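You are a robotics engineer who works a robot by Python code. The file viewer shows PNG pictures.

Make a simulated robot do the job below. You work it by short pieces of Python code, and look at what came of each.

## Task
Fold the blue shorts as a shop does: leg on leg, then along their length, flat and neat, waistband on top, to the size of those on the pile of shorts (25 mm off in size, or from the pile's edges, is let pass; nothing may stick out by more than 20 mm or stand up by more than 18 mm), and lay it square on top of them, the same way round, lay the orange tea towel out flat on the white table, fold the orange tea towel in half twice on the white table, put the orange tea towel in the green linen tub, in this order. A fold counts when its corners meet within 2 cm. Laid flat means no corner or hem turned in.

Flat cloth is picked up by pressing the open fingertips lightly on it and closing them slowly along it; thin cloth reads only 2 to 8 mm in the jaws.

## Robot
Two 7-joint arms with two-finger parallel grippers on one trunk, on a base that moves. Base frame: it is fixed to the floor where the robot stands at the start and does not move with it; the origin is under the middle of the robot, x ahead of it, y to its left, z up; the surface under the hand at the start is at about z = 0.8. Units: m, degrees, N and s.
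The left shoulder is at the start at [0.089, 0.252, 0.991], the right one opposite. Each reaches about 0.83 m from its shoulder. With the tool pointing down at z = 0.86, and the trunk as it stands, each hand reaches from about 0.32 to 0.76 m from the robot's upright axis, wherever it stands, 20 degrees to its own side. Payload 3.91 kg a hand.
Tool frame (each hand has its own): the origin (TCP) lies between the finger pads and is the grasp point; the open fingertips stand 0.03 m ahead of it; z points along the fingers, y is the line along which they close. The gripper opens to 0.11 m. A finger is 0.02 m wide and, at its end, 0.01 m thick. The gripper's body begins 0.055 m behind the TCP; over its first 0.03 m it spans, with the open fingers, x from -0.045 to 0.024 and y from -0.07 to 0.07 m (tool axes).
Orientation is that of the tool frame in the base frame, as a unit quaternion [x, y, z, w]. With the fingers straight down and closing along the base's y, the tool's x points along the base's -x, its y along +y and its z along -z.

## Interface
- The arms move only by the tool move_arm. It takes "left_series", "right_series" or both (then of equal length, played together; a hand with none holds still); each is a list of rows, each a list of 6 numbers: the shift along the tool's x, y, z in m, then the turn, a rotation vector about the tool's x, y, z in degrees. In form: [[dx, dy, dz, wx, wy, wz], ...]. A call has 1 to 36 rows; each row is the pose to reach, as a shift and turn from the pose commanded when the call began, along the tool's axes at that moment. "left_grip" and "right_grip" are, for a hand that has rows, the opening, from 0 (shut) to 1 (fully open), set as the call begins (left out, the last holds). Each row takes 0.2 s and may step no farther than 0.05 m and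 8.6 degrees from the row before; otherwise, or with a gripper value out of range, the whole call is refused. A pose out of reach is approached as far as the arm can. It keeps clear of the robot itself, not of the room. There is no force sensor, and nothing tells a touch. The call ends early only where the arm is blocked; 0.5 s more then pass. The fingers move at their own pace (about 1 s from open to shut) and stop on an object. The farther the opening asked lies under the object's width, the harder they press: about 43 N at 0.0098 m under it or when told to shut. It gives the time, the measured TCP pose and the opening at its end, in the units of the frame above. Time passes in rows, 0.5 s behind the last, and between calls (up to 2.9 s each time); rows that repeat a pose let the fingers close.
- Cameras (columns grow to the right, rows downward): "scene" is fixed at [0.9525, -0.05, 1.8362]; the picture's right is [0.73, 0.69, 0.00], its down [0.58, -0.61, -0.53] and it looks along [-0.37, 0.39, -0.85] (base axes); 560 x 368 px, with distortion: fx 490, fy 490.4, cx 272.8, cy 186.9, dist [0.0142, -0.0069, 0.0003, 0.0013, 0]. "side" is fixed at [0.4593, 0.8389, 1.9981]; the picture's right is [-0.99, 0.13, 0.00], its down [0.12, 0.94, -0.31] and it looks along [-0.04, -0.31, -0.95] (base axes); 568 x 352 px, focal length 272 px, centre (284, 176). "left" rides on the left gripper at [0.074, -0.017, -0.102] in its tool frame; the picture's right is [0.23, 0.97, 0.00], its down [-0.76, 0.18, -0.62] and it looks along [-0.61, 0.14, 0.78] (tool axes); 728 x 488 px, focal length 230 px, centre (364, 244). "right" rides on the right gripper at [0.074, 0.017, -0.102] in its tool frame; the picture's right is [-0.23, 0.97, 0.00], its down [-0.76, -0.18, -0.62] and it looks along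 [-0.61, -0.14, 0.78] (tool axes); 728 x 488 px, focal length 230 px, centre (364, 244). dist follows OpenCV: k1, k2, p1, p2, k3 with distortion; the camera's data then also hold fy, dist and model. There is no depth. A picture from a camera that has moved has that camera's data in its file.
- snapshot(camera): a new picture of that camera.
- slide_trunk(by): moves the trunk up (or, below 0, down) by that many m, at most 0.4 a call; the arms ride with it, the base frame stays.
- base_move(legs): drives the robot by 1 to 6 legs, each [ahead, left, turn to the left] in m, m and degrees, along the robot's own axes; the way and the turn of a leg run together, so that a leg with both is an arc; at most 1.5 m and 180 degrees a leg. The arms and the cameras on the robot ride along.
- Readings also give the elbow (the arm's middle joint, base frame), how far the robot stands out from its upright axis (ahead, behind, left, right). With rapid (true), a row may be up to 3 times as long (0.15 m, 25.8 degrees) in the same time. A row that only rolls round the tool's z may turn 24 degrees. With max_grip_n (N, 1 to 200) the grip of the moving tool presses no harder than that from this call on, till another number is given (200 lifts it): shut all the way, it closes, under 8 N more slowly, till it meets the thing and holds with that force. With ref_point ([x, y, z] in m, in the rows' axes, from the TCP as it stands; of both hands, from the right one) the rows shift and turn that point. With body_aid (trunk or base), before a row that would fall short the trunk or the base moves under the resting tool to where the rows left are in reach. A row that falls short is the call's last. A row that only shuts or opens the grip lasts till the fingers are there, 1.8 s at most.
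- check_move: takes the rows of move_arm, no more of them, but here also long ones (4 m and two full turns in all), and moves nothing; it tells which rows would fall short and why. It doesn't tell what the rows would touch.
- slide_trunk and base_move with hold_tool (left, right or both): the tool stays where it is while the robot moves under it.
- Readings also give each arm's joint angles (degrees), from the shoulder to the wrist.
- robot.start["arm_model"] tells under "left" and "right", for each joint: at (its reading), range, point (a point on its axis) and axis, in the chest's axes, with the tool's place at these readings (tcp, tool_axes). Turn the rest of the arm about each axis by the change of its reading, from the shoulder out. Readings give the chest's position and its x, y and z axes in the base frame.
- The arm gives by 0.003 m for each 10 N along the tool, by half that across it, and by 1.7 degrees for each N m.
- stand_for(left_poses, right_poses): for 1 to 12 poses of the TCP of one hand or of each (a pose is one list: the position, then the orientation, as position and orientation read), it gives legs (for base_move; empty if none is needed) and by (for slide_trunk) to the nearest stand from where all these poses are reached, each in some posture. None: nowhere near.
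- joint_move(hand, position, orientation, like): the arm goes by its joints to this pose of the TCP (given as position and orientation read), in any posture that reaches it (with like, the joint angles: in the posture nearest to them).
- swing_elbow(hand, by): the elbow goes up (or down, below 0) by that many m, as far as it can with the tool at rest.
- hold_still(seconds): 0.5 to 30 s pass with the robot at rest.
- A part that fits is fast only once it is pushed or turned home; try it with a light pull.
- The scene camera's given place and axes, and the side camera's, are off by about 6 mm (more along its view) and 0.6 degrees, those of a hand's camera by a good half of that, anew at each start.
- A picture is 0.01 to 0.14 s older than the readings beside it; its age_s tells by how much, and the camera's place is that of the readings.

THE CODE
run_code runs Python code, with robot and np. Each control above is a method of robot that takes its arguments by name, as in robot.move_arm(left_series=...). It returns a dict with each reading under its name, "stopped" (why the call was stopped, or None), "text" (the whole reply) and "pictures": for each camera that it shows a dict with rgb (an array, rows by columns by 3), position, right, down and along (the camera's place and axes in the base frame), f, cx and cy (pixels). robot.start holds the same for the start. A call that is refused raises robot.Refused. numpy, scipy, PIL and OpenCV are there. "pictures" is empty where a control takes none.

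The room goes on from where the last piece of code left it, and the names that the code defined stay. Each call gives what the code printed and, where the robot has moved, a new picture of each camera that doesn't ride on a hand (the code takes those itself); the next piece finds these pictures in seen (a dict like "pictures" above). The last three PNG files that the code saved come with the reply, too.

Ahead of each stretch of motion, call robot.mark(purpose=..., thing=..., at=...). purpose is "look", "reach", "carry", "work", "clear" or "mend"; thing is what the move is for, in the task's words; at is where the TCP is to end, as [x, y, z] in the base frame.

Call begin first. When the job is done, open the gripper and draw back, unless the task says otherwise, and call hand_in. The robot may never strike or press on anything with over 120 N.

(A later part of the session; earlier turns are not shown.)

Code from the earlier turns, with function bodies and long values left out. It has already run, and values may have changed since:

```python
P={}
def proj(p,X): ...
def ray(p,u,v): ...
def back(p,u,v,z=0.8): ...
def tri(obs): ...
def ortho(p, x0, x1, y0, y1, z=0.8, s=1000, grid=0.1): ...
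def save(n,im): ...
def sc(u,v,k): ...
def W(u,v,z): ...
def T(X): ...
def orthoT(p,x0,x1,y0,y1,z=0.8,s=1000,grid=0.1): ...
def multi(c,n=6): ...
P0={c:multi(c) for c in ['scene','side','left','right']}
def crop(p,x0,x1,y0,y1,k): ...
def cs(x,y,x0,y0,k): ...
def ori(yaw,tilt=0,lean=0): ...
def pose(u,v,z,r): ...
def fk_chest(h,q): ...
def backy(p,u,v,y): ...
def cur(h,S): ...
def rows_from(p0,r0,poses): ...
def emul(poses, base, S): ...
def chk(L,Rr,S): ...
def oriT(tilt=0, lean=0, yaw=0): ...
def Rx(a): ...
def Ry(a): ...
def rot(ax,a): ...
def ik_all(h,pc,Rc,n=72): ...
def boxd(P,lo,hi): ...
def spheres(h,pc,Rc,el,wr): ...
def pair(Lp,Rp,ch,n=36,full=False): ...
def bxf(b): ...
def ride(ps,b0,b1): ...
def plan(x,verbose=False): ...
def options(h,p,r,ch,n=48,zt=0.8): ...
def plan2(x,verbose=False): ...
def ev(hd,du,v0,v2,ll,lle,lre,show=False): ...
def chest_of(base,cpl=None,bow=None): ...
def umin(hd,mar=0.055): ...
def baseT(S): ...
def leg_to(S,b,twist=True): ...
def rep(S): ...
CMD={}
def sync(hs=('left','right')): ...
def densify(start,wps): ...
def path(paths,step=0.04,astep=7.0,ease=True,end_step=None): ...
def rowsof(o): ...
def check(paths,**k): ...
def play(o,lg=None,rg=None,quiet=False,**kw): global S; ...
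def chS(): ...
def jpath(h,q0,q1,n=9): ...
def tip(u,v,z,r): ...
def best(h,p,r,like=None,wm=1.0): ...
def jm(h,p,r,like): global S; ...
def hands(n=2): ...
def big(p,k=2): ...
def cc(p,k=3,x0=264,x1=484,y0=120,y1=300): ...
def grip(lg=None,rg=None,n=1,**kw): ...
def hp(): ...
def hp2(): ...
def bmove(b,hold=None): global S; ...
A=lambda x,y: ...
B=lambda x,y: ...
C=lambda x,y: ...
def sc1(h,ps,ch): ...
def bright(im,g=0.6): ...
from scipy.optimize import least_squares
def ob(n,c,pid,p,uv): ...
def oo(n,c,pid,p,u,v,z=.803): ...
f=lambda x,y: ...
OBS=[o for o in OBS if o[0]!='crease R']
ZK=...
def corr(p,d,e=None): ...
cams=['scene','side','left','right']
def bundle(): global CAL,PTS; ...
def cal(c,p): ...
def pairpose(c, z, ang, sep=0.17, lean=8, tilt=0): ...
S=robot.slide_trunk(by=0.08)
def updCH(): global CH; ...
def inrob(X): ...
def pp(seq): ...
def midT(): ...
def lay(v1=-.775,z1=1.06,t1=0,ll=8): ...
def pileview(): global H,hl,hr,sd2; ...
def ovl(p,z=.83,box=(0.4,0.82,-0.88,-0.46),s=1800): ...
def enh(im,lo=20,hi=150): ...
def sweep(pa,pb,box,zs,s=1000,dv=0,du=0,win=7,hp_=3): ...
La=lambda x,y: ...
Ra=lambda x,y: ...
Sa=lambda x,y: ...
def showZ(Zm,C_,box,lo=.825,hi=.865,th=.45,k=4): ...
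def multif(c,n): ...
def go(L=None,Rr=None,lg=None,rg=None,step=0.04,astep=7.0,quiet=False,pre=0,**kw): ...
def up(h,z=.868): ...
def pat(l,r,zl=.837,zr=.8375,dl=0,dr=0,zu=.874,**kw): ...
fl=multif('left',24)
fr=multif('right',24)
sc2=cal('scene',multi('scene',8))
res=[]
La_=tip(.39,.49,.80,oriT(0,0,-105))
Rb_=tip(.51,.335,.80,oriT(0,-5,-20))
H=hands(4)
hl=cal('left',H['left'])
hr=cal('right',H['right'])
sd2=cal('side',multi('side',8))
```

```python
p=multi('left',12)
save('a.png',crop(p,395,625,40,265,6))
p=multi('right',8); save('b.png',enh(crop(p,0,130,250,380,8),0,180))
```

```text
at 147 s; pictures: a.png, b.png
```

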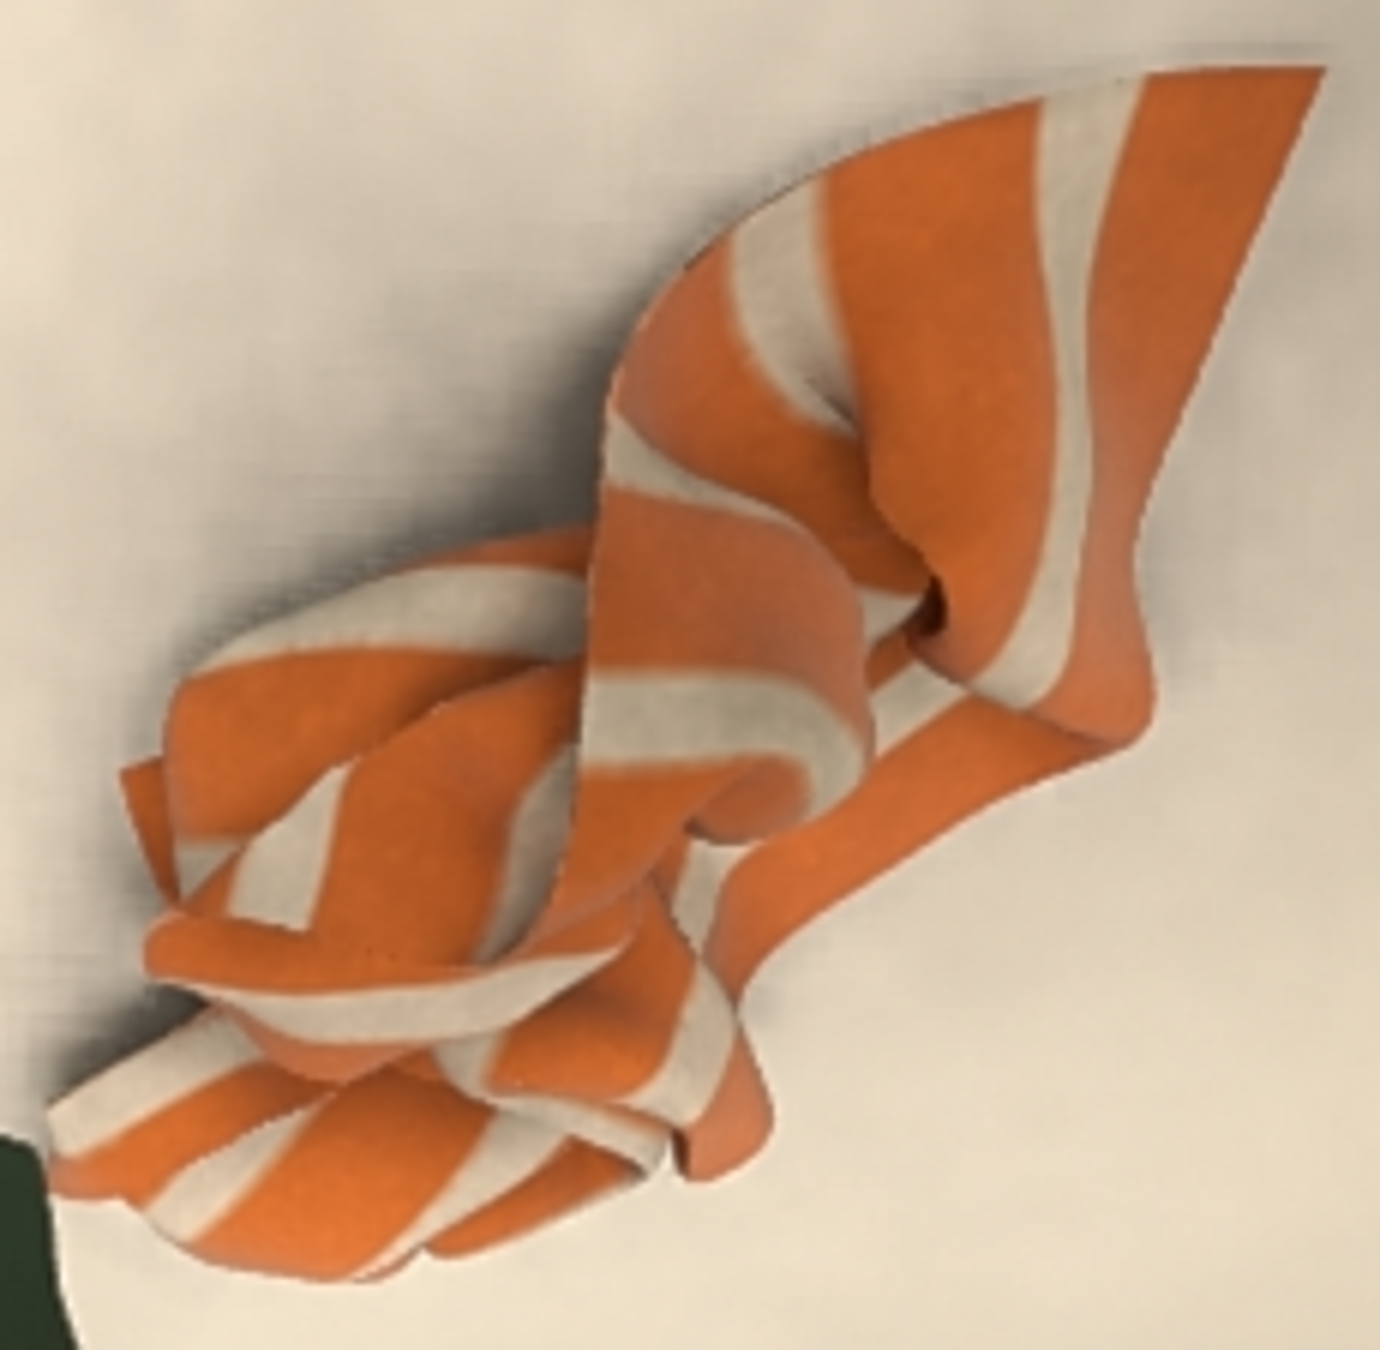

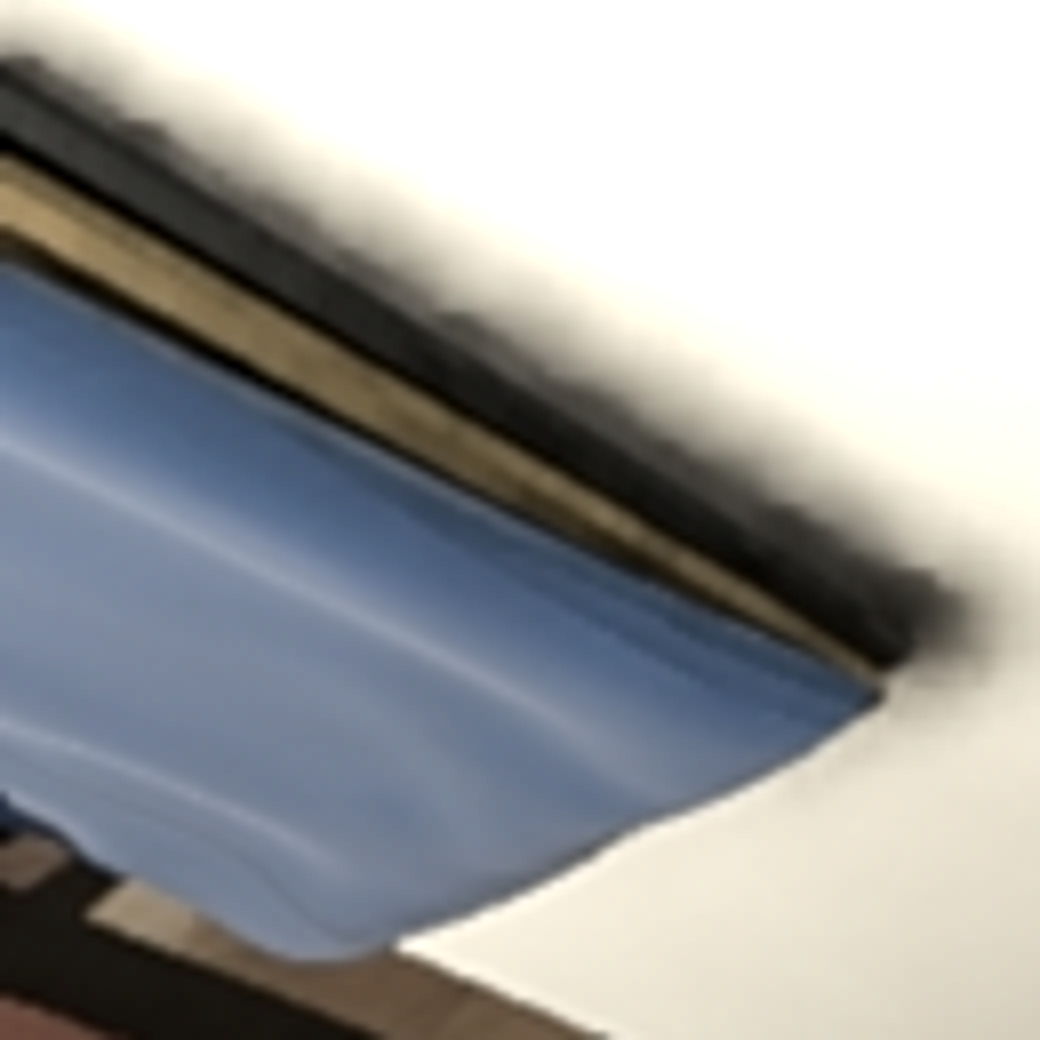

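```python
rA=oriT(0,0,55)
go([tip(.42,.42,.92,oriT(0,2,28)),tip(.389,.487,.845,rA)],lg=.38,astep=8)
H=hands(2); hl=cal('left',H['left'])
save('a.png',np.hstack([cc(H['left']),orthoT(hl,0.33,0.45,0.43,0.55,z=.802,s=4500,grid=.01)[:540]]))
```

```text
t 148.9 stopped None base [ 0.004  0.167 19.4  ]
left [0.3891 0.4879 0.8752] z-ax [-0.  0. -1.] y-ax [-0.82  0.57  0.  ] w 0.0422 q [119.1, 39.9, -106.4, 109.1, 87.0, -75.5, 105.1] el [0.17 0.69 1.14]
right [0.5982 0.1434 1.0043] z-ax [-0.06  0.01 -1.  ] y-ax [ 0.16  0.99 -0.  ] w 0.0000 q [138.4, 35.7, -113.9, 87.5, -68.1, 81.7, -105.4] el [ 0.46 -0.12  1.24]
left joints allow a turn about the tool's z of: [270.0, -60.0] chest 1.1488
err mm {'left': array([0.1, 0.9, 0.2])} 9 rows
at 149 s; pictures: scene, side, a.png
```

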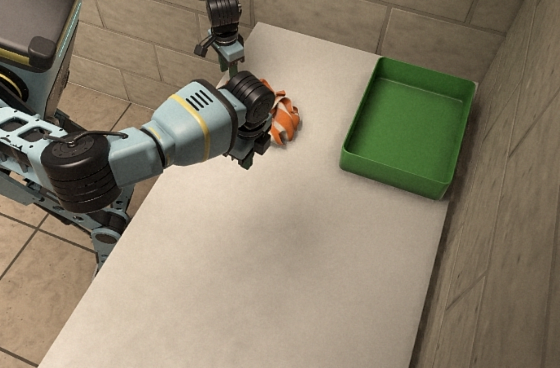

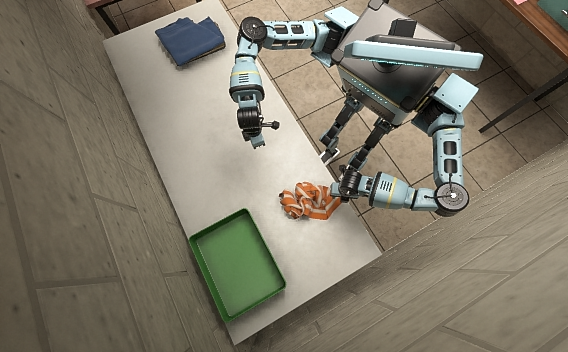

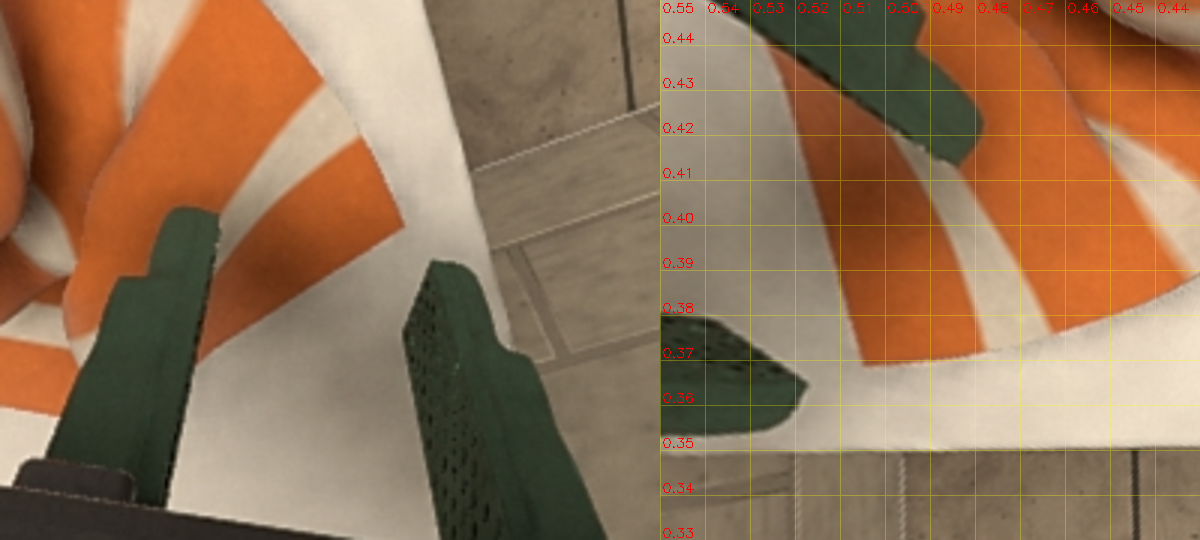

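```python
def tool2w(h,x): p,r=cur(h,S); return p+r.apply(x)
w=S['left_grip_width']/2
for nm,p in [('raw',H['left']),('cal',hl)]:
    print(nm,[proj(p,tool2w('left',x)).round(1) for x in [(.01,-w,.03),(.01,w,.03),(-.01,w,.03)]])
print('seen',cs(218,213,264,120,3),cs(432,260,264,120,3),cs(403,335,264,120,3))
print(T(back(H['left'],*cs(405,227,264,120,3),.802)),T(back(hl,*cs(405,227,264,120,3),.802)))
# start pictures, fully open fingers
for h,pts in [('left',[((.01,-.055,.03),sc(557,357,2)),((-.01,-.055,.03),sc(557,418,2)),((.01,.055,.03),sc(916,434,2)),((-.01,.055,.03),sc(891,480,2))]),('right',[((.01,.055,.03),sc(909,357,2)),((-.01,.055,.03),sc(908,411,2)),((.01,-.055,.03),sc(570,430,2)),((-.01,-.055,.03),sc(591,473,2))])]:
    p,r=cur(h,robot.start)
    for x,uv in pts: print(h,x,np.round(uv,1),proj(P[h],p+r.apply(x)).round(1),proj(cal(h,P[h]),p+r.apply(x)).round(1))
```

```text
raw [array([335.3, 188.8]), array([400.3, 202.7]), array([391. , 227.7])]
cal [array([336.4, 193.3]), array([405. , 208.3]), array([394.7, 234. ])]
seen (336.3333333333333, 190.66666666666669) (407.66666666666663, 206.33333333333331) (398.0, 231.33333333333331)
[0.36685457 0.50921886 0.802     ] [0.36868447 0.50508744 0.802     ]
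left (0.01, -0.055, 0.03) [278.2 178.2] [278.3 175. ] [275.7 178.5]
left (-0.01, -0.055, 0.03) [278.2 208.8] [278.2 204.2] [275.7 209. ]
left (0.01, 0.055, 0.03) [457.8 216.8] [448.7 211.7] [456.  217.9]
left (-0.01, 0.055, 0.03) [445.2 239.8] [436.1 235.4] [441.9 242.2]
right (0.01, 0.055, 0.03) [454.2 178.2] [452.  174.3] [448.8 174.8]
right (-0.01, 0.055, 0.03) [453.8 205.2] [451.8 203.9] [448.8 204. ]
right (0.01, -0.055, 0.03) [284.8 214.8] [278.7 211.2] [277.3 211.8]
right (-0.01, -0.055, 0.03) [295.2 236.2] [291.5 235.3] [290.2 235.5]
at 149 s; pictures: none, as the robot has not moved
```

```python
FING={'left':[((.01,-.055,.03),sc(557,357,2)),((-.01,-.055,.03),sc(557,418,2)),((.01,.055,.03),sc(916,434,2)),((-.01,.055,.03),sc(891,480,2))],'right':[((.01,.055,.03),sc(909,357,2)),((-.01,.055,.03),sc(908,411,2)),((.01,-.055,.03),sc(570,430,2)),((-.01,-.055,.03),sc(591,473,2))]}
def bundle():
    global CAL,PTS
    names=sorted({o[0] for o in OBS}); pics=sorted({(o[1],o[2]) for o in OBS if o[1] in('left','right')})
    X0=np.array([tri([(o[3],*o[4]) for o in OBS if o[0]==n])[0] for n in names])
    def res(x):
        D=x[:24].reshape(4,6);E=x[24:24+6*len(pics)].reshape(-1,6);X=x[24+6*len(pics):].reshape(-1,3); r=[]
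        for n,c,pid,p,uv in OBS:
            e=E[pics.index((c,pid))] if c in('left','right') else None
            r+=list((proj(corr(p,D[cams.index(c)],e),X[names.index(n)])-uv)/0.6)
        for h in FING:
            p,rr_=cur(h,robot.start)
            for xx,uv in FING[h]: r+=list((proj(corr(P[h],D[cams.index(h)]),p+rr_.apply(xx))-uv)/1.0)
        for i in range(4):
            k=1 if i<2 else .6; r+=list(D[i,:3]/(k*np.array([.005,.005,.008])))+list(D[i,3:]/(k*np.radians(.5)))
        r+=list((E[:,:3]/.0025).ravel())+list((E[:,3:]/np.radians(.25)).ravel())
        r+=[(X[names.index(n),2]-z)/.001 for n,z in ZK.items()]
        return np.array(r)
    s=least_squares(res,np.r_[np.zeros(24+6*len(pics)),X0.ravel()],loss='soft_l1',x_scale=1e-2)
    CAL=dict(zip(cams,s.x[:24].reshape(4,6))); PTS=dict(zip(names,s.x[24+6*len(pics):].reshape(-1,3)))
    for c in cams: print(c,(CAL[c][:3]*1000).round(1),np.degrees(CAL[c][3:]).round(2))
    print('rms px',np.sqrt((s.fun[:2*len(OBS)]**2).mean())*.6,'fing',s.fun[2*len(OBS):2*len(OBS)+16].round(1))
bundle()
cA=T(back(cal('left',H['left']),*cs(405,227,264,120,3),.802)); print(cA)
d=np.array([.82,-.57]); c=cA[:2]+d*.021
go([tip(*c,.815,rA),tip(*c,.799,rA)],step=.018)
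ims=[cc(multi('left',1))]
grip(.18); ims.append(cc(multi('left',1)))
grip(0,max_grip_n=25); ims.append(cc(multi('left',1))); print(S['left_grip_width'])
save('a.png',np.hstack(ims))
```

```text
scene [ 1.5  1.4 -2.9] [ 0.18  0.39 -0.36]
side [-1.  -0.6 -0.9] [-0.04 -0.05  0.04]
left [-2.8 -4.8  7.8] [-0.28 -0.04 -0.21]
right [-2.4 -2.4 -3. ] [-0.5  -0.01  0.25]
rms px 0.3232663729214721 fing [ 0.2 -0.3  0.1 -0.4  0.3  0.1 -1.3  1.4 -0.2 -0.9 -0.1  0.8 -1.  -0.9  0.8  0.9]
[0.37015923 0.50516994 0.802     ]
t 150.4 stopped None base [ 0.004  0.167 19.4  ]
left [0.3878 0.4935 0.8316] z-ax [-0.  0. -1.] y-ax [-0.82  0.57  0.  ] w 0.0413 q [114.7, 39.5, -108.7, 106.8, 82.7, -71.7, 104.4] el [0.18 0.69 1.12]
right [0.5978 0.1435 1.004 ] z-ax [-0.06  0.01 -1.  ] y-ax [ 0.16  0.99 -0.  ] w 0.0000 q [138.3, 35.7, -114.0, 87.5, -68.1, 81.6, -105.4] el [ 0.46 -0.12  1.24]
left joints allow a turn about the tool's z of: [270.0, -70.0] chest 1.1491
err mm {'left': array([0.4, 0.3, 2.6])} 4 rows
0.0026
at 153 s; pictures: scene, side, a.png
```

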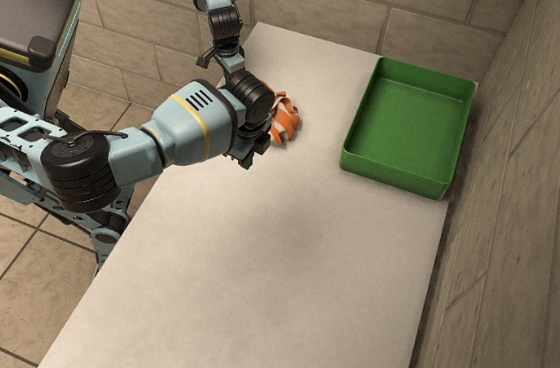

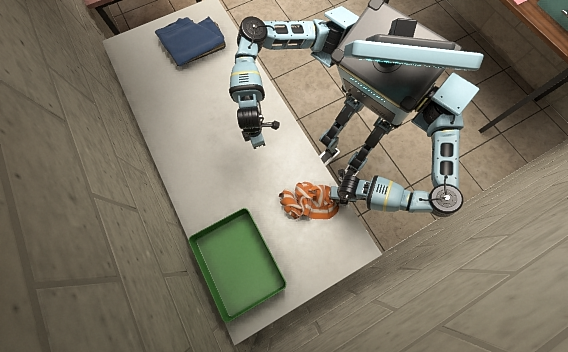

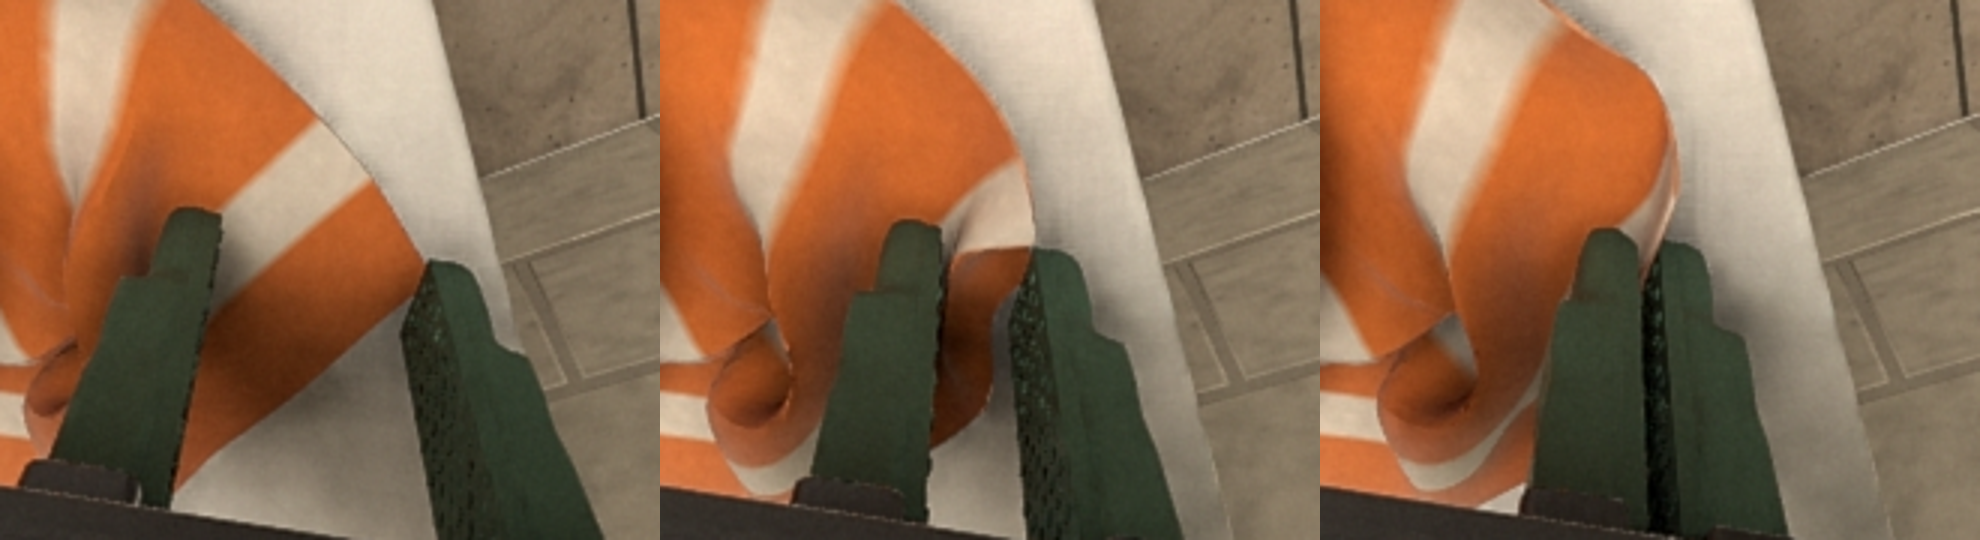

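```python
import time, inspect
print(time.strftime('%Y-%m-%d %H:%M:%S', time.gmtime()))
print(rep(S))
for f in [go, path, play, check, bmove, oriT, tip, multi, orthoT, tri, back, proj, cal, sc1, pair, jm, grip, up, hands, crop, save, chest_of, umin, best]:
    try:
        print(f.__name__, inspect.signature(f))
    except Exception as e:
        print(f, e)
ps=multi('scene',4); pd_=multi('side',4)
save('a.png', big(ps['rgb'],2) if True else ps['rgb'])
save('b.png', big(pd_['rgb'],2))
```

```text
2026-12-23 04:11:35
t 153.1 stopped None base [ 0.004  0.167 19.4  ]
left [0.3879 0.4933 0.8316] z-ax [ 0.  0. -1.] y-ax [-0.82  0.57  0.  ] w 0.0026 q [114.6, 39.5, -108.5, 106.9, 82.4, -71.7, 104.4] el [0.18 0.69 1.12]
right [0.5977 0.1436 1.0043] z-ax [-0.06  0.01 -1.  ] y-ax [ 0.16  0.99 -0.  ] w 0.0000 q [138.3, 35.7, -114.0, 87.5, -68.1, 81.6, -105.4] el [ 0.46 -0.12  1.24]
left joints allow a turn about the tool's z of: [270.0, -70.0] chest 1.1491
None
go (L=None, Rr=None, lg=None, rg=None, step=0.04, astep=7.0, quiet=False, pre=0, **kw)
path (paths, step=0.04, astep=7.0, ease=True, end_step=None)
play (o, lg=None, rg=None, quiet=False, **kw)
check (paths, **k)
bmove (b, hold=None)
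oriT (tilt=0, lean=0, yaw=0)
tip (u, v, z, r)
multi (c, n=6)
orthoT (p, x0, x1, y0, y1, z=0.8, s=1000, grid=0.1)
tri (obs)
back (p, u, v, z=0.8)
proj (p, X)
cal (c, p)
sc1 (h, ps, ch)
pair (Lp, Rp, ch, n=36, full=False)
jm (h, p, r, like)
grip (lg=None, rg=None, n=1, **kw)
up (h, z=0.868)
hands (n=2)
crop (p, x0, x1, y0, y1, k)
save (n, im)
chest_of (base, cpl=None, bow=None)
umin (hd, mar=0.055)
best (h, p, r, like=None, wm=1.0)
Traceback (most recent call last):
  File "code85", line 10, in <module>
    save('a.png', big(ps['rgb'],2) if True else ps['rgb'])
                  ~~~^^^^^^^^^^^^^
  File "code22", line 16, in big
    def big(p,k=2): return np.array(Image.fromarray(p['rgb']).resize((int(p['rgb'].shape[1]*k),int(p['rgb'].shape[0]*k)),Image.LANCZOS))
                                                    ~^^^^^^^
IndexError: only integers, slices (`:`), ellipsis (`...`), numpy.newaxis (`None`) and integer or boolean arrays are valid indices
at 153 s; pictures: none, as the robot has not moved
```

```python
save('a.png', big(ps,2))
save('b.png', big(pd_,2))
```

```text
at 153 s; pictures: a.png, b.png
```

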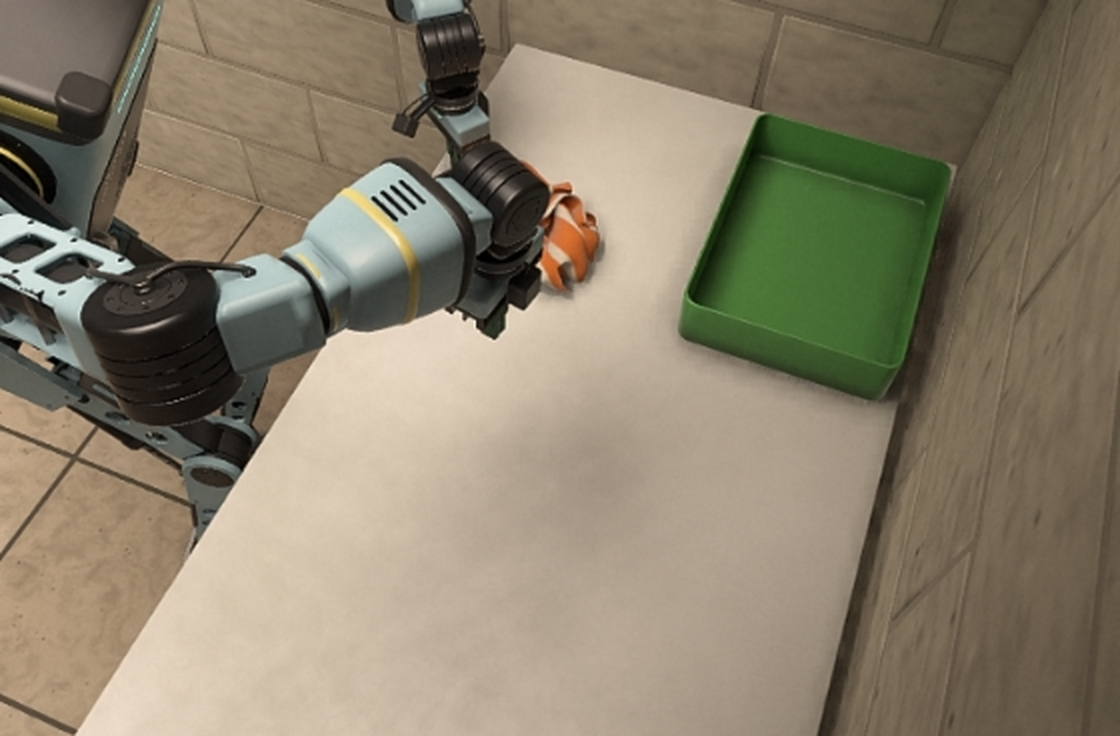

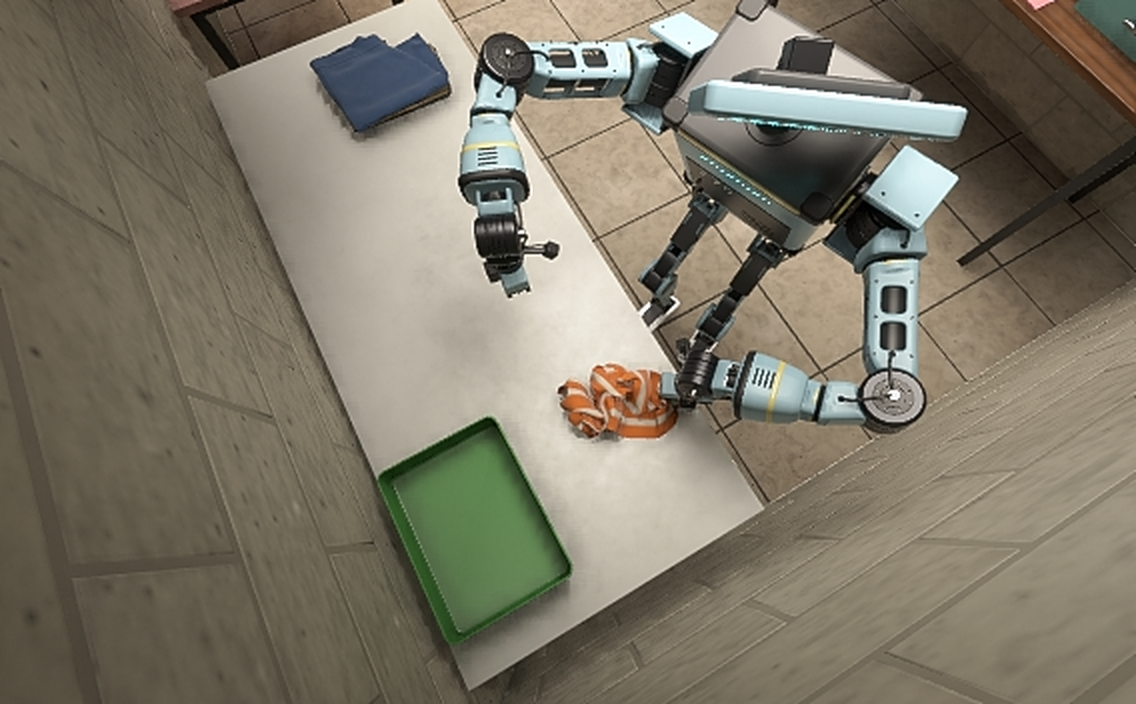

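```python
ch=chS()
for z in [1.2,1.3,1.4,1.5]:
    for (u,v) in [(0.5,0.35),(0.55,0.25)]:
        out=[]
        for (t,l,y) in [(0,0,55),(0,0,0),(0,0,-35),(0,30,-35),(0,60,-35),(0,80,-35),(0,45,0),(45,0,55),(45,0,0)]:
            out.append(sc1('left',tip(u,v,z,oriT(t,l,y)),ch)[0])
        print(z,u,v,out)
print(S['text'])
```

```text
1.2 0.5 0.35 [np.float64(0.042), np.float64(0.042), np.float64(0.042), np.float64(0.092), np.float64(0.103), np.float64(0.071), np.float64(0.089), np.float64(0.113), np.float64(0.089)]
1.2 0.55 0.25 [np.float64(-0.026), np.float64(-0.026), np.float64(-0.026), np.float64(0.072), np.float64(0.116), np.float64(0.106), np.float64(0.07), np.float64(0.095), np.float64(0.068)]
1.3 0.5 0.35 [np.float64(-0.015), np.float64(-0.015), np.float64(-0.015), np.float64(0.066), np.float64(0.112), np.float64(0.1), np.float64(0.07), np.float64(0.091), np.float64(0.061)]
1.3 0.55 0.25 [np.float64(-0.123), np.float64(-0.123), np.float64(-0.123), np.float64(0.051), np.float64(0.093), np.float64(0.118), np.float64(0.056), np.float64(0.075), np.float64(-0.013)]
1.4 0.5 0.35 [np.float64(-0.132), np.float64(-0.132), np.float64(-0.132), np.float64(0.029), np.float64(0.087), np.float64(0.114), np.float64(0.043), np.float64(0.062), np.float64(-0.051)]
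1.4 0.55 0.25 [np.float64(-0.24), np.float64(-0.24), np.float64(-0.24), np.float64(-0.044), np.float64(0.068), np.float64(0.094), np.float64(0.031), np.float64(0.046), np.float64(-0.121)]
1.5 0.5 0.35 [np.float64(-0.274), np.float64(-0.274), np.float64(-0.274), np.float64(-0.107), np.float64(0.051), np.float64(0.084), np.float64(0.005), np.float64(-0.006), np.float64(-0.183)]
1.5 0.55 0.25 [np.float64(-0.372), np.float64(-0.372), np.float64(-0.372), np.float64(-0.187), np.float64(0.027), np.float64(0.066), np.float64(-0.077), np.float64(-0.079), np.float64(-0.247)]
time: 153.1
left_position: [0.1801, 0.6011, 0.8316]
left_orientation: [-0.619, 0.785, 0.002, 0.002]
left_grip_width: 0.0026
left_joint angles: [114.6, 39.5, -108.5, 106.9, 82.4, -71.7, 104.4]
left_elbow: [-0.09, 0.7091, 1.1219]
right_position: [0.5035, 0.3527, 1.0043]
right_orientation: [-0.108, 0.994, -0.005, -0.032]
right_grip_width: 0.0
right_joint angles: [138.3, 35.7, -114.0, 87.5, -68.1, 81.6, -105.4]
right_elbow: [0.4739, 0.0528, 1.2351]
left joints allow a turn about the tool's z of: [270.0, -70.0]
trunk travel left (down, up): [-0.403, 0.111]
robot x, y, heading: [-0.0572, 0.1573, 40.9]
stands out: [0.62, 0.29, 0.51, 0.5]
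chest position: [-0.0219, 0.1841, 1.1491]
chest axes: [[0.6761, 0.587, -0.4453], [-0.6556, 0.7551, 0.0001], [0.3363, 0.2918, 0.8954]]
at 153 s; pictures: none, as the robot has not moved
```

```python
Lw=[tip(0.395,0.488,0.88,oriT(0,0,55)), tip(0.46,0.42,1.10,oriT(0,25,35)), tip(0.52,0.35,1.36,oriT(0,60,0))]
r0=CMD['right']
Rw=[(r0[0]+W(-0.01,-0.02,0.0),oriT(0,5,-2)), tip(0.55,0.04,0.98,oriT(0,12,22)), tip(0.52,-0.02,0.99,oriT(0,20,48))]
for a,b in zip(Lw,Rw): print(pair(a,b,chS(),full=True))
check({'left':Lw,'right':Rw})
```

```text
(np.float64(0.09926511829020418), array([115.,  41., -95., 109.,  87., -85., 104.]), array([ 140.,   41., -114.,   99.,  102.,  -79.,   75.]), array([0.17, 0.7 , 1.13]), array([ 0.45, -0.16,  1.24]))
(np.float64(0.07444741853867622), array([144.,  24., -94., 105.,  91., -93.,  95.]), array([116.,  64., -79., 120.,  85., -92.,  53.]), array([0.21, 0.62, 1.28]), array([ 0.41, -0.26,  1.14]))
(np.float64(0.047902899457748165), array([138.,  14., -55.,  93.,  60., -97.,  52.]), array([ 65.,  76., -21., 130.,  86., -92.,  18.]), array([0.24, 0.57, 1.28]), array([ 0.33, -0.33,  1.08]))
16 every row is in reach
at 153 s; pictures: scene, side
```

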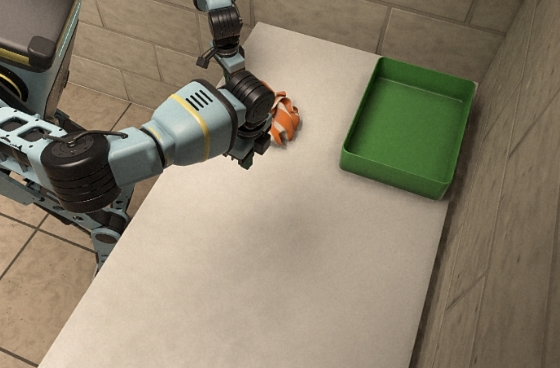

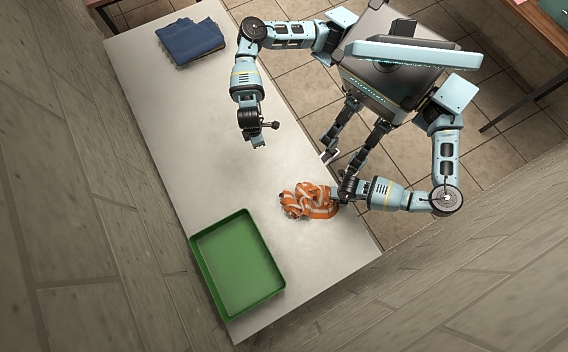

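```python
Rw=[(r0[0]+W(-0.01,-0.02,0.0),oriT(0,5,-5)), tip(0.54,0.05,0.975,oriT(0,8,8)), tip(0.50,0.0,0.98,oriT(0,12,22))]
robot.mark(purpose='carry',thing='orange tea towel',at=list(Lw[-1][0]))
go(Lw,Rw,step=0.04)
ps=multi('scene',4); pd_=multi('side',4); hh=hands(3)
save('a.png',big(ps,2)); save('b.png',np.vstack([hh['left']['rgb'],hh['right']['rgb']]))
```

```text
t 156.8 stopped None base [ 0.004  0.167 19.4  ]
left [0.4939 0.3505 1.3758] z-ax [ 0.86  0.   -0.5 ] y-ax [-0.  1. -0.] w 0.0025 q [153.6, 20.6, -76.4, 92.4, 76.5, -80.8, 58.3] el [0.19 0.59 1.34]
right [ 0.4944 -0.0017  1.0087] z-ax [ 0.19  0.08 -0.98] y-ax [-0.38  0.93 -0.  ] w 0.0000 q [148.7, 73.0, -114.7, 131.9, -88.7, 81.9, -125.2] el [ 0.36 -0.31  1.2 ]
left joints allow a turn about the tool's z of: [230.0, -130.0] | right joints allow a turn about the tool's z of: [290.0, -40.0] chest 1.1492
err mm {'left': array([-0.1,  0.5,  0.8]), 'right': array([ 0.2,  0.6, -0.6])} 16 rows
at 158 s; pictures: scene, side, a.png, b.png
```

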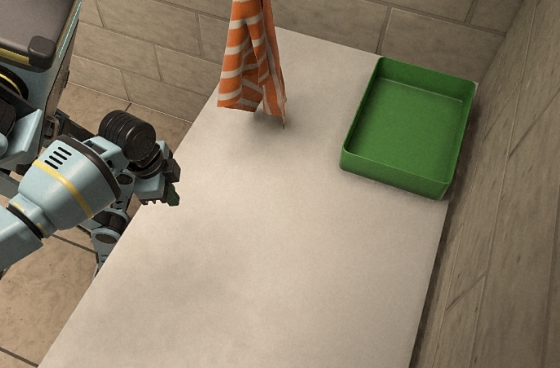

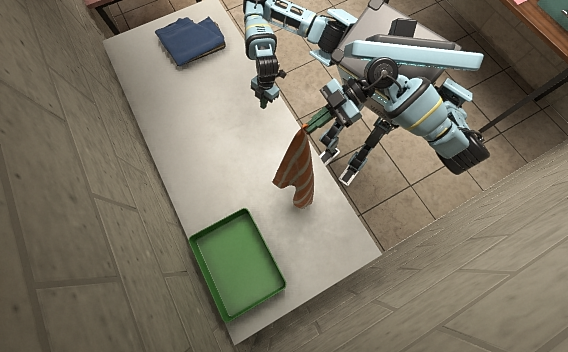

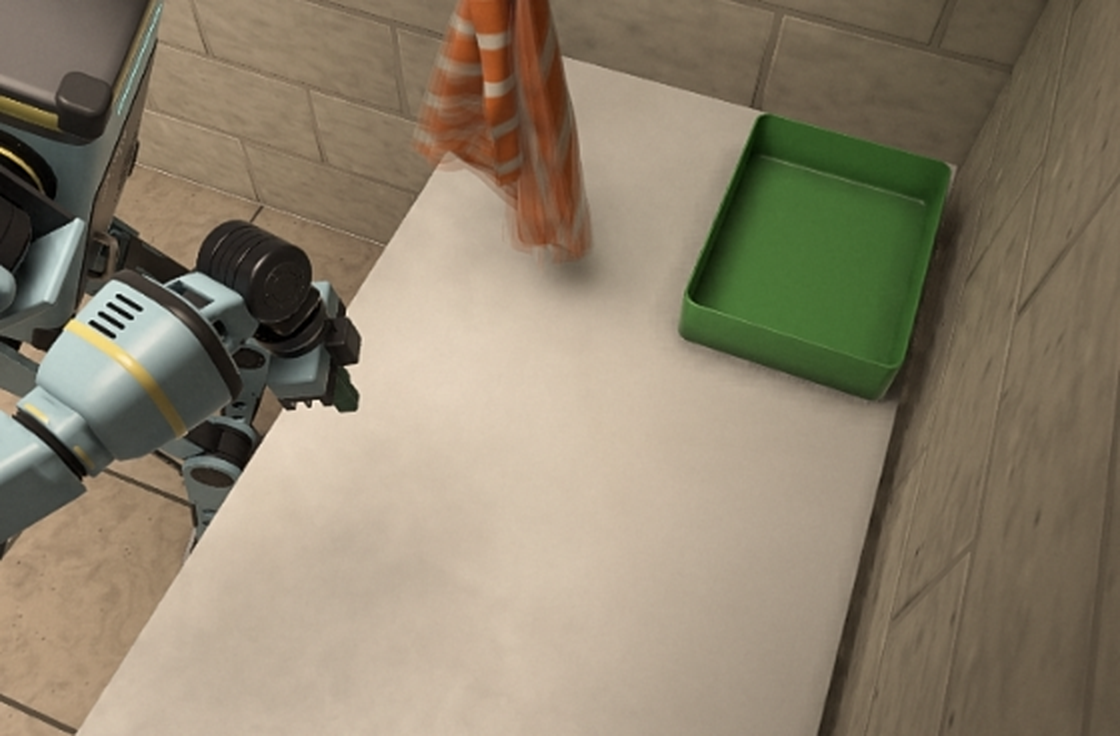

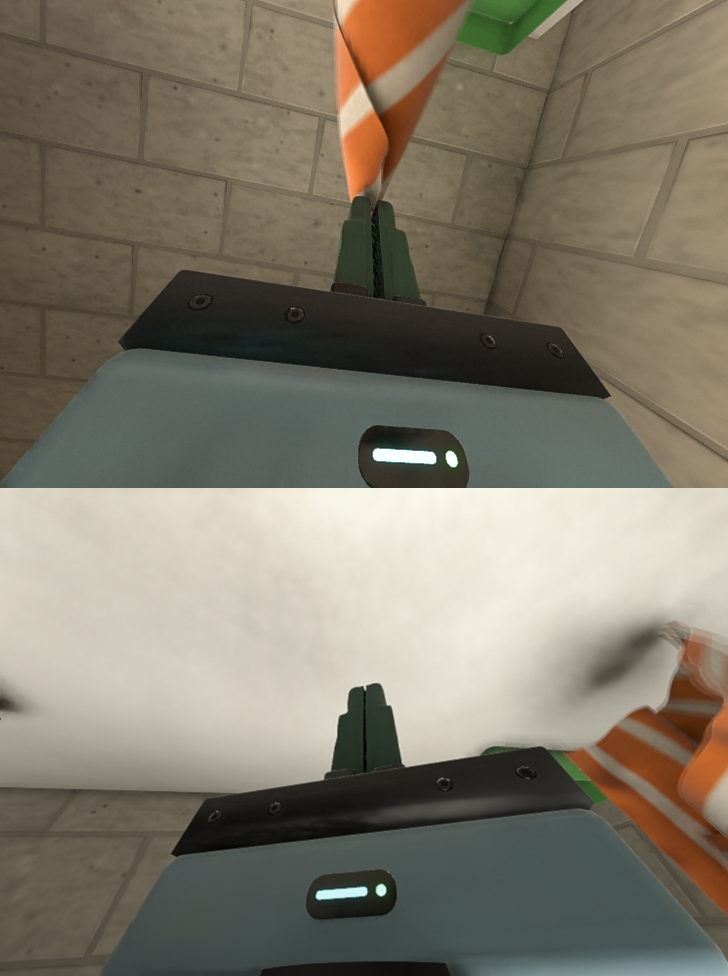

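```python
a=[multi('scene',1) for i in range(6)]
save('a.png',np.hstack([crop(p,190,320,0,150,3) for p in a[:3]]))
save('b.png',np.hstack([crop(p,190,320,0,150,3) for p in a[3:]]))
pd_=multi('side',1); save('c.png',crop(pd_,250,360,100,230,6))
```

```text
at 163 s; pictures: a.png, b.png, c.png
```

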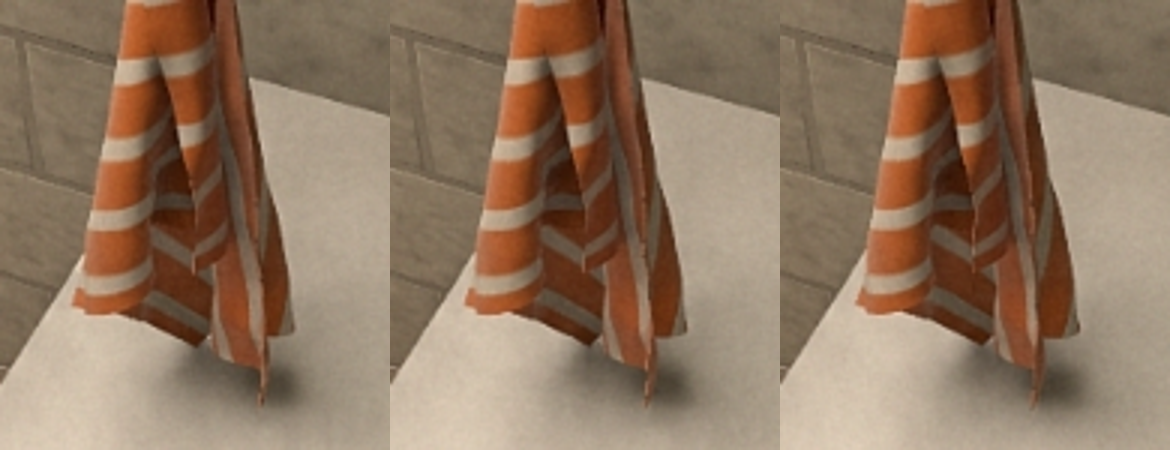

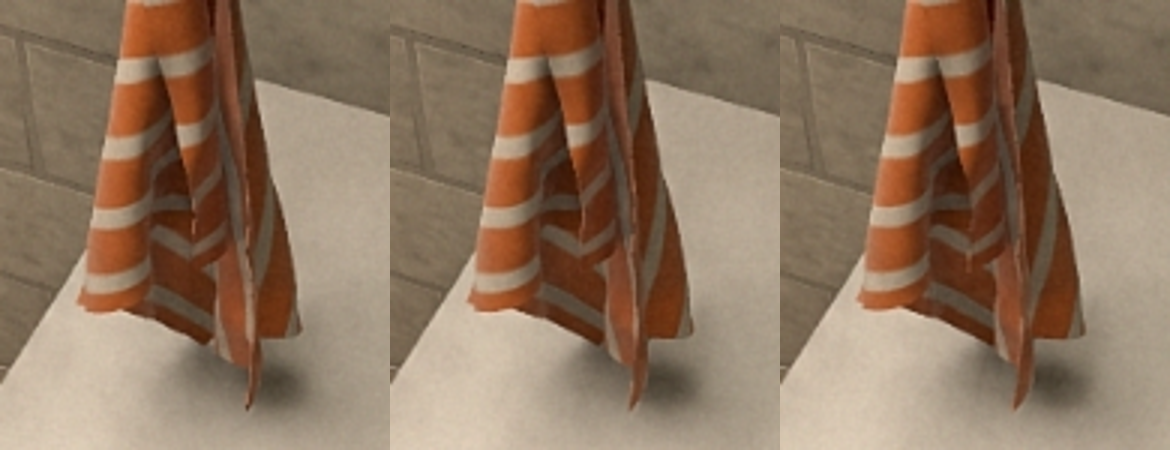

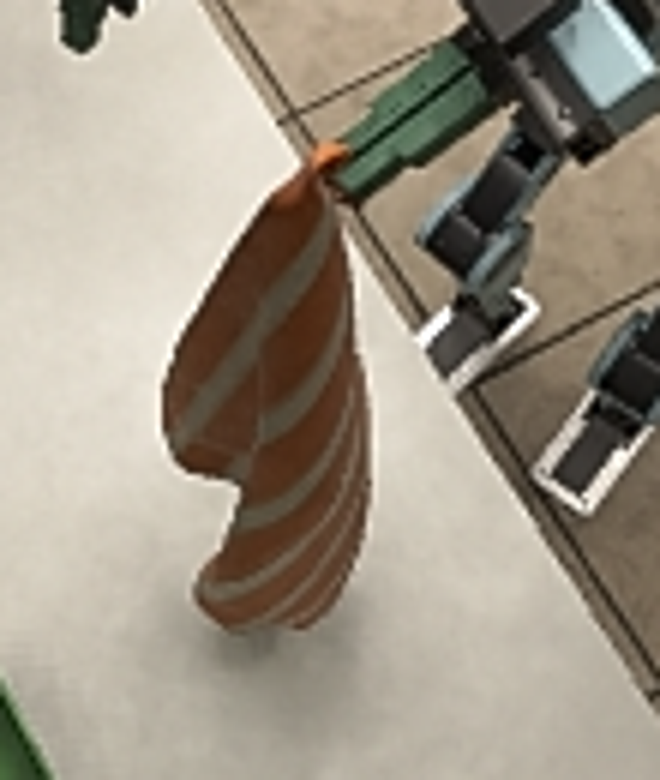

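```python
P={c:multi(c,1) for c in ['scene','right','side','left']}
save('a.png',crop(P['scene'],190,320,0,150,7))
save('b.png',crop(P['right'],500,728,60,488,3))
save('c.png',np.hstack([crop(P['side'],250,360,100,230,6), crop(P['left'],280,540,0,260,3)]))
```

```text
at 163 s; pictures: a.png, b.png, c.png
```

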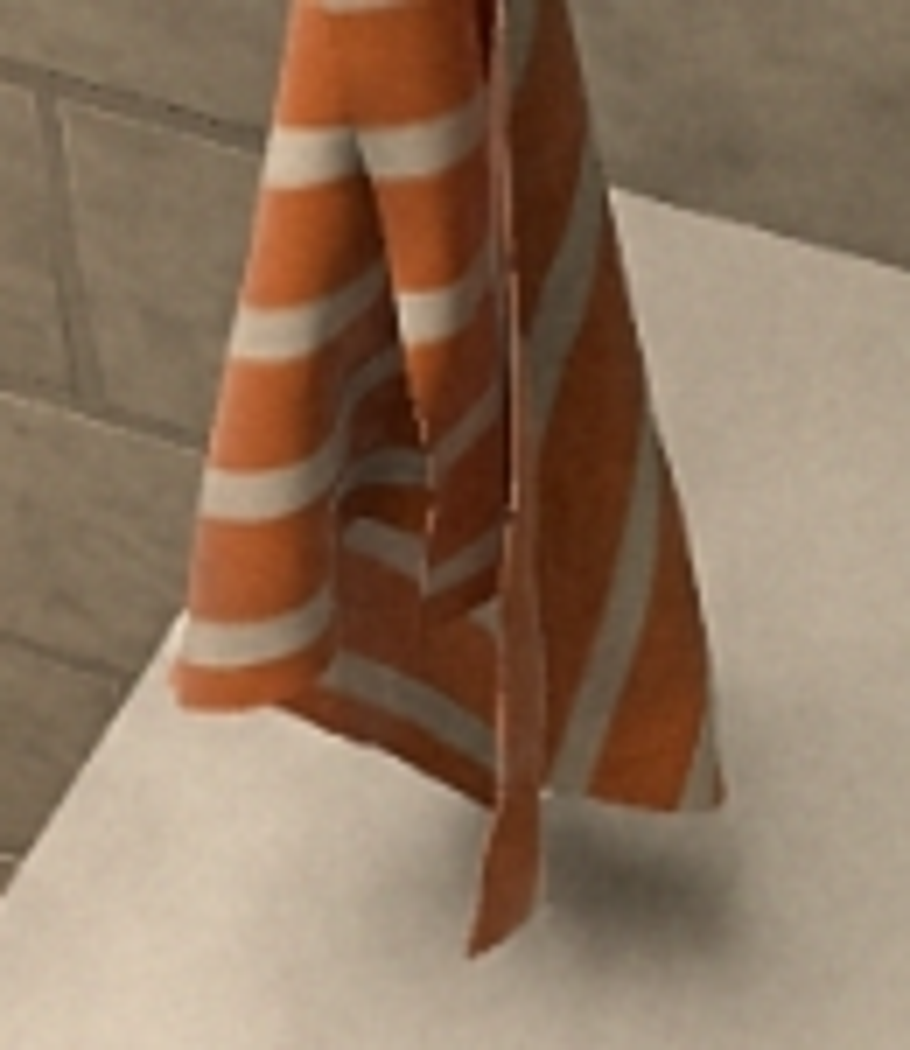

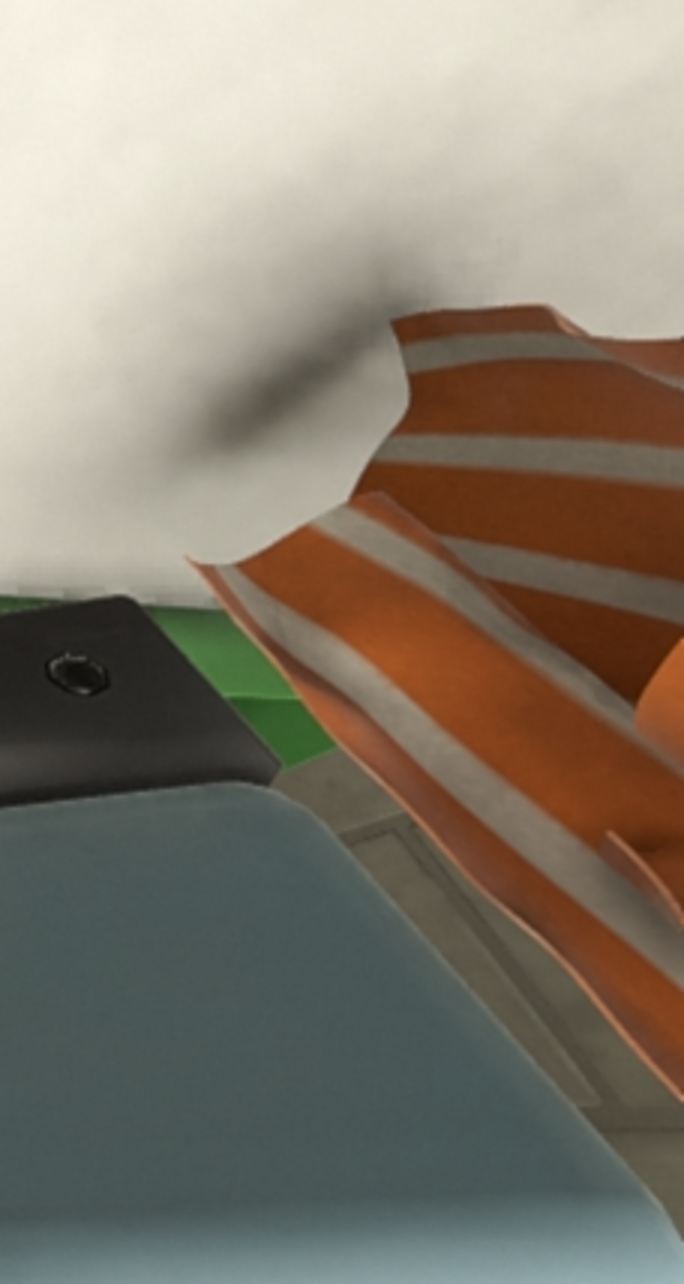

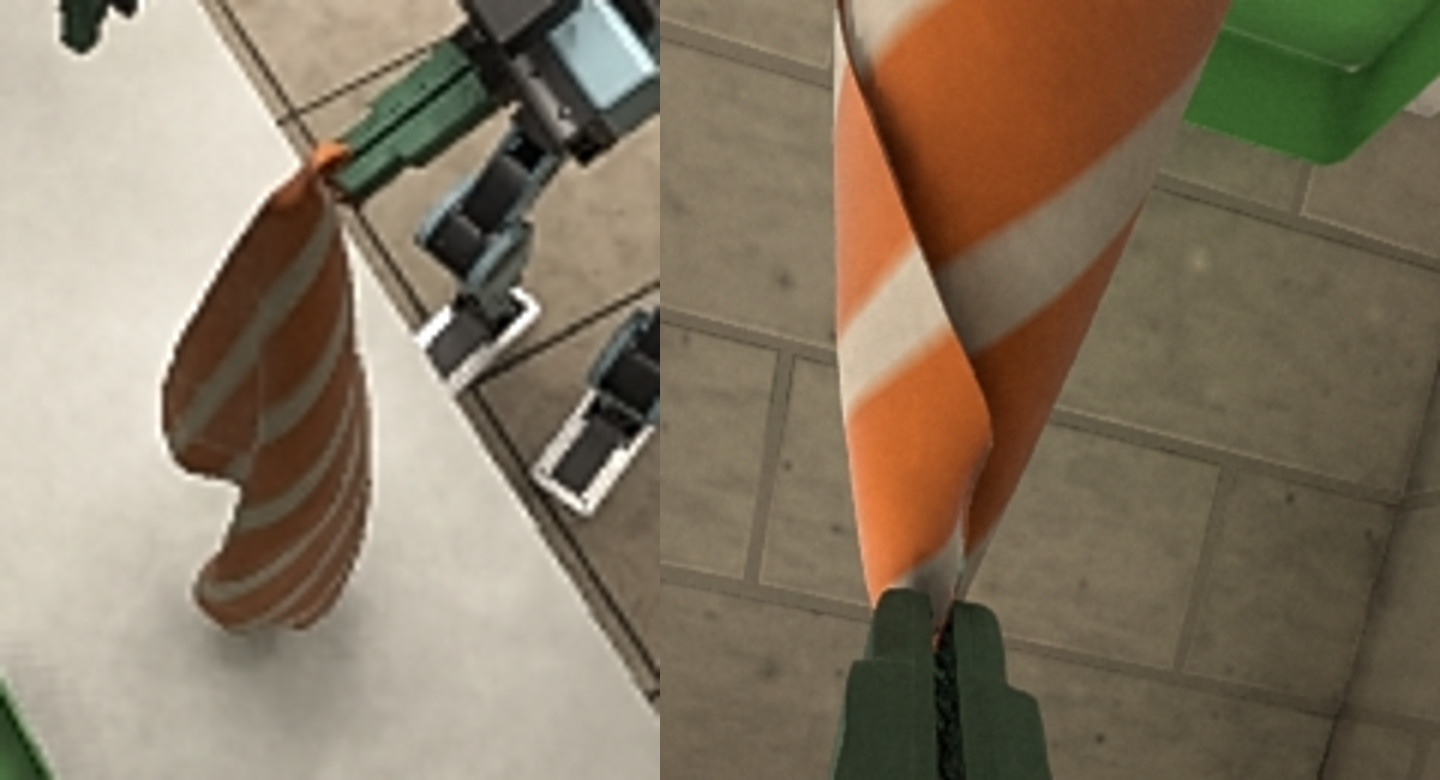

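```python
Pc={c:cal(c,P[c]) for c in P}
def t2(a,b):
    r=tri([(Pc['scene'],*cs(*a,190,0,7)),(Pc['right'],*cs(*b,500,60,3))]); return r
A_=T(cur('left',S)[0]+cur('left',S)[1].apply([0,0,.03]))
for n,a,b in [('C',(468,960),(186,556)),('B',(422,630),(610,832)),('D',(500,808),(392,320))]:
    r=t2(a,b); print(n,r)
print(A_)
```

```text
C (array([0.440433  , 0.44700417, 0.92754531]), [array([-0.1, -0.2]), array([-0.5, -0.1])])
B (array([0.40475128, 0.4657542 , 1.04462646]), [array([-0.1, -0.1]), array([-0.9, -0.3])])
D (array([0.33370282, 0.5711875 , 0.80971273]), [array([0.3, 1. ]), array([ 2.9, -0.1])])
[0.51984069 0.35050118 1.36070672]
at 163 s; pictures: none, as the robot has not moved
```

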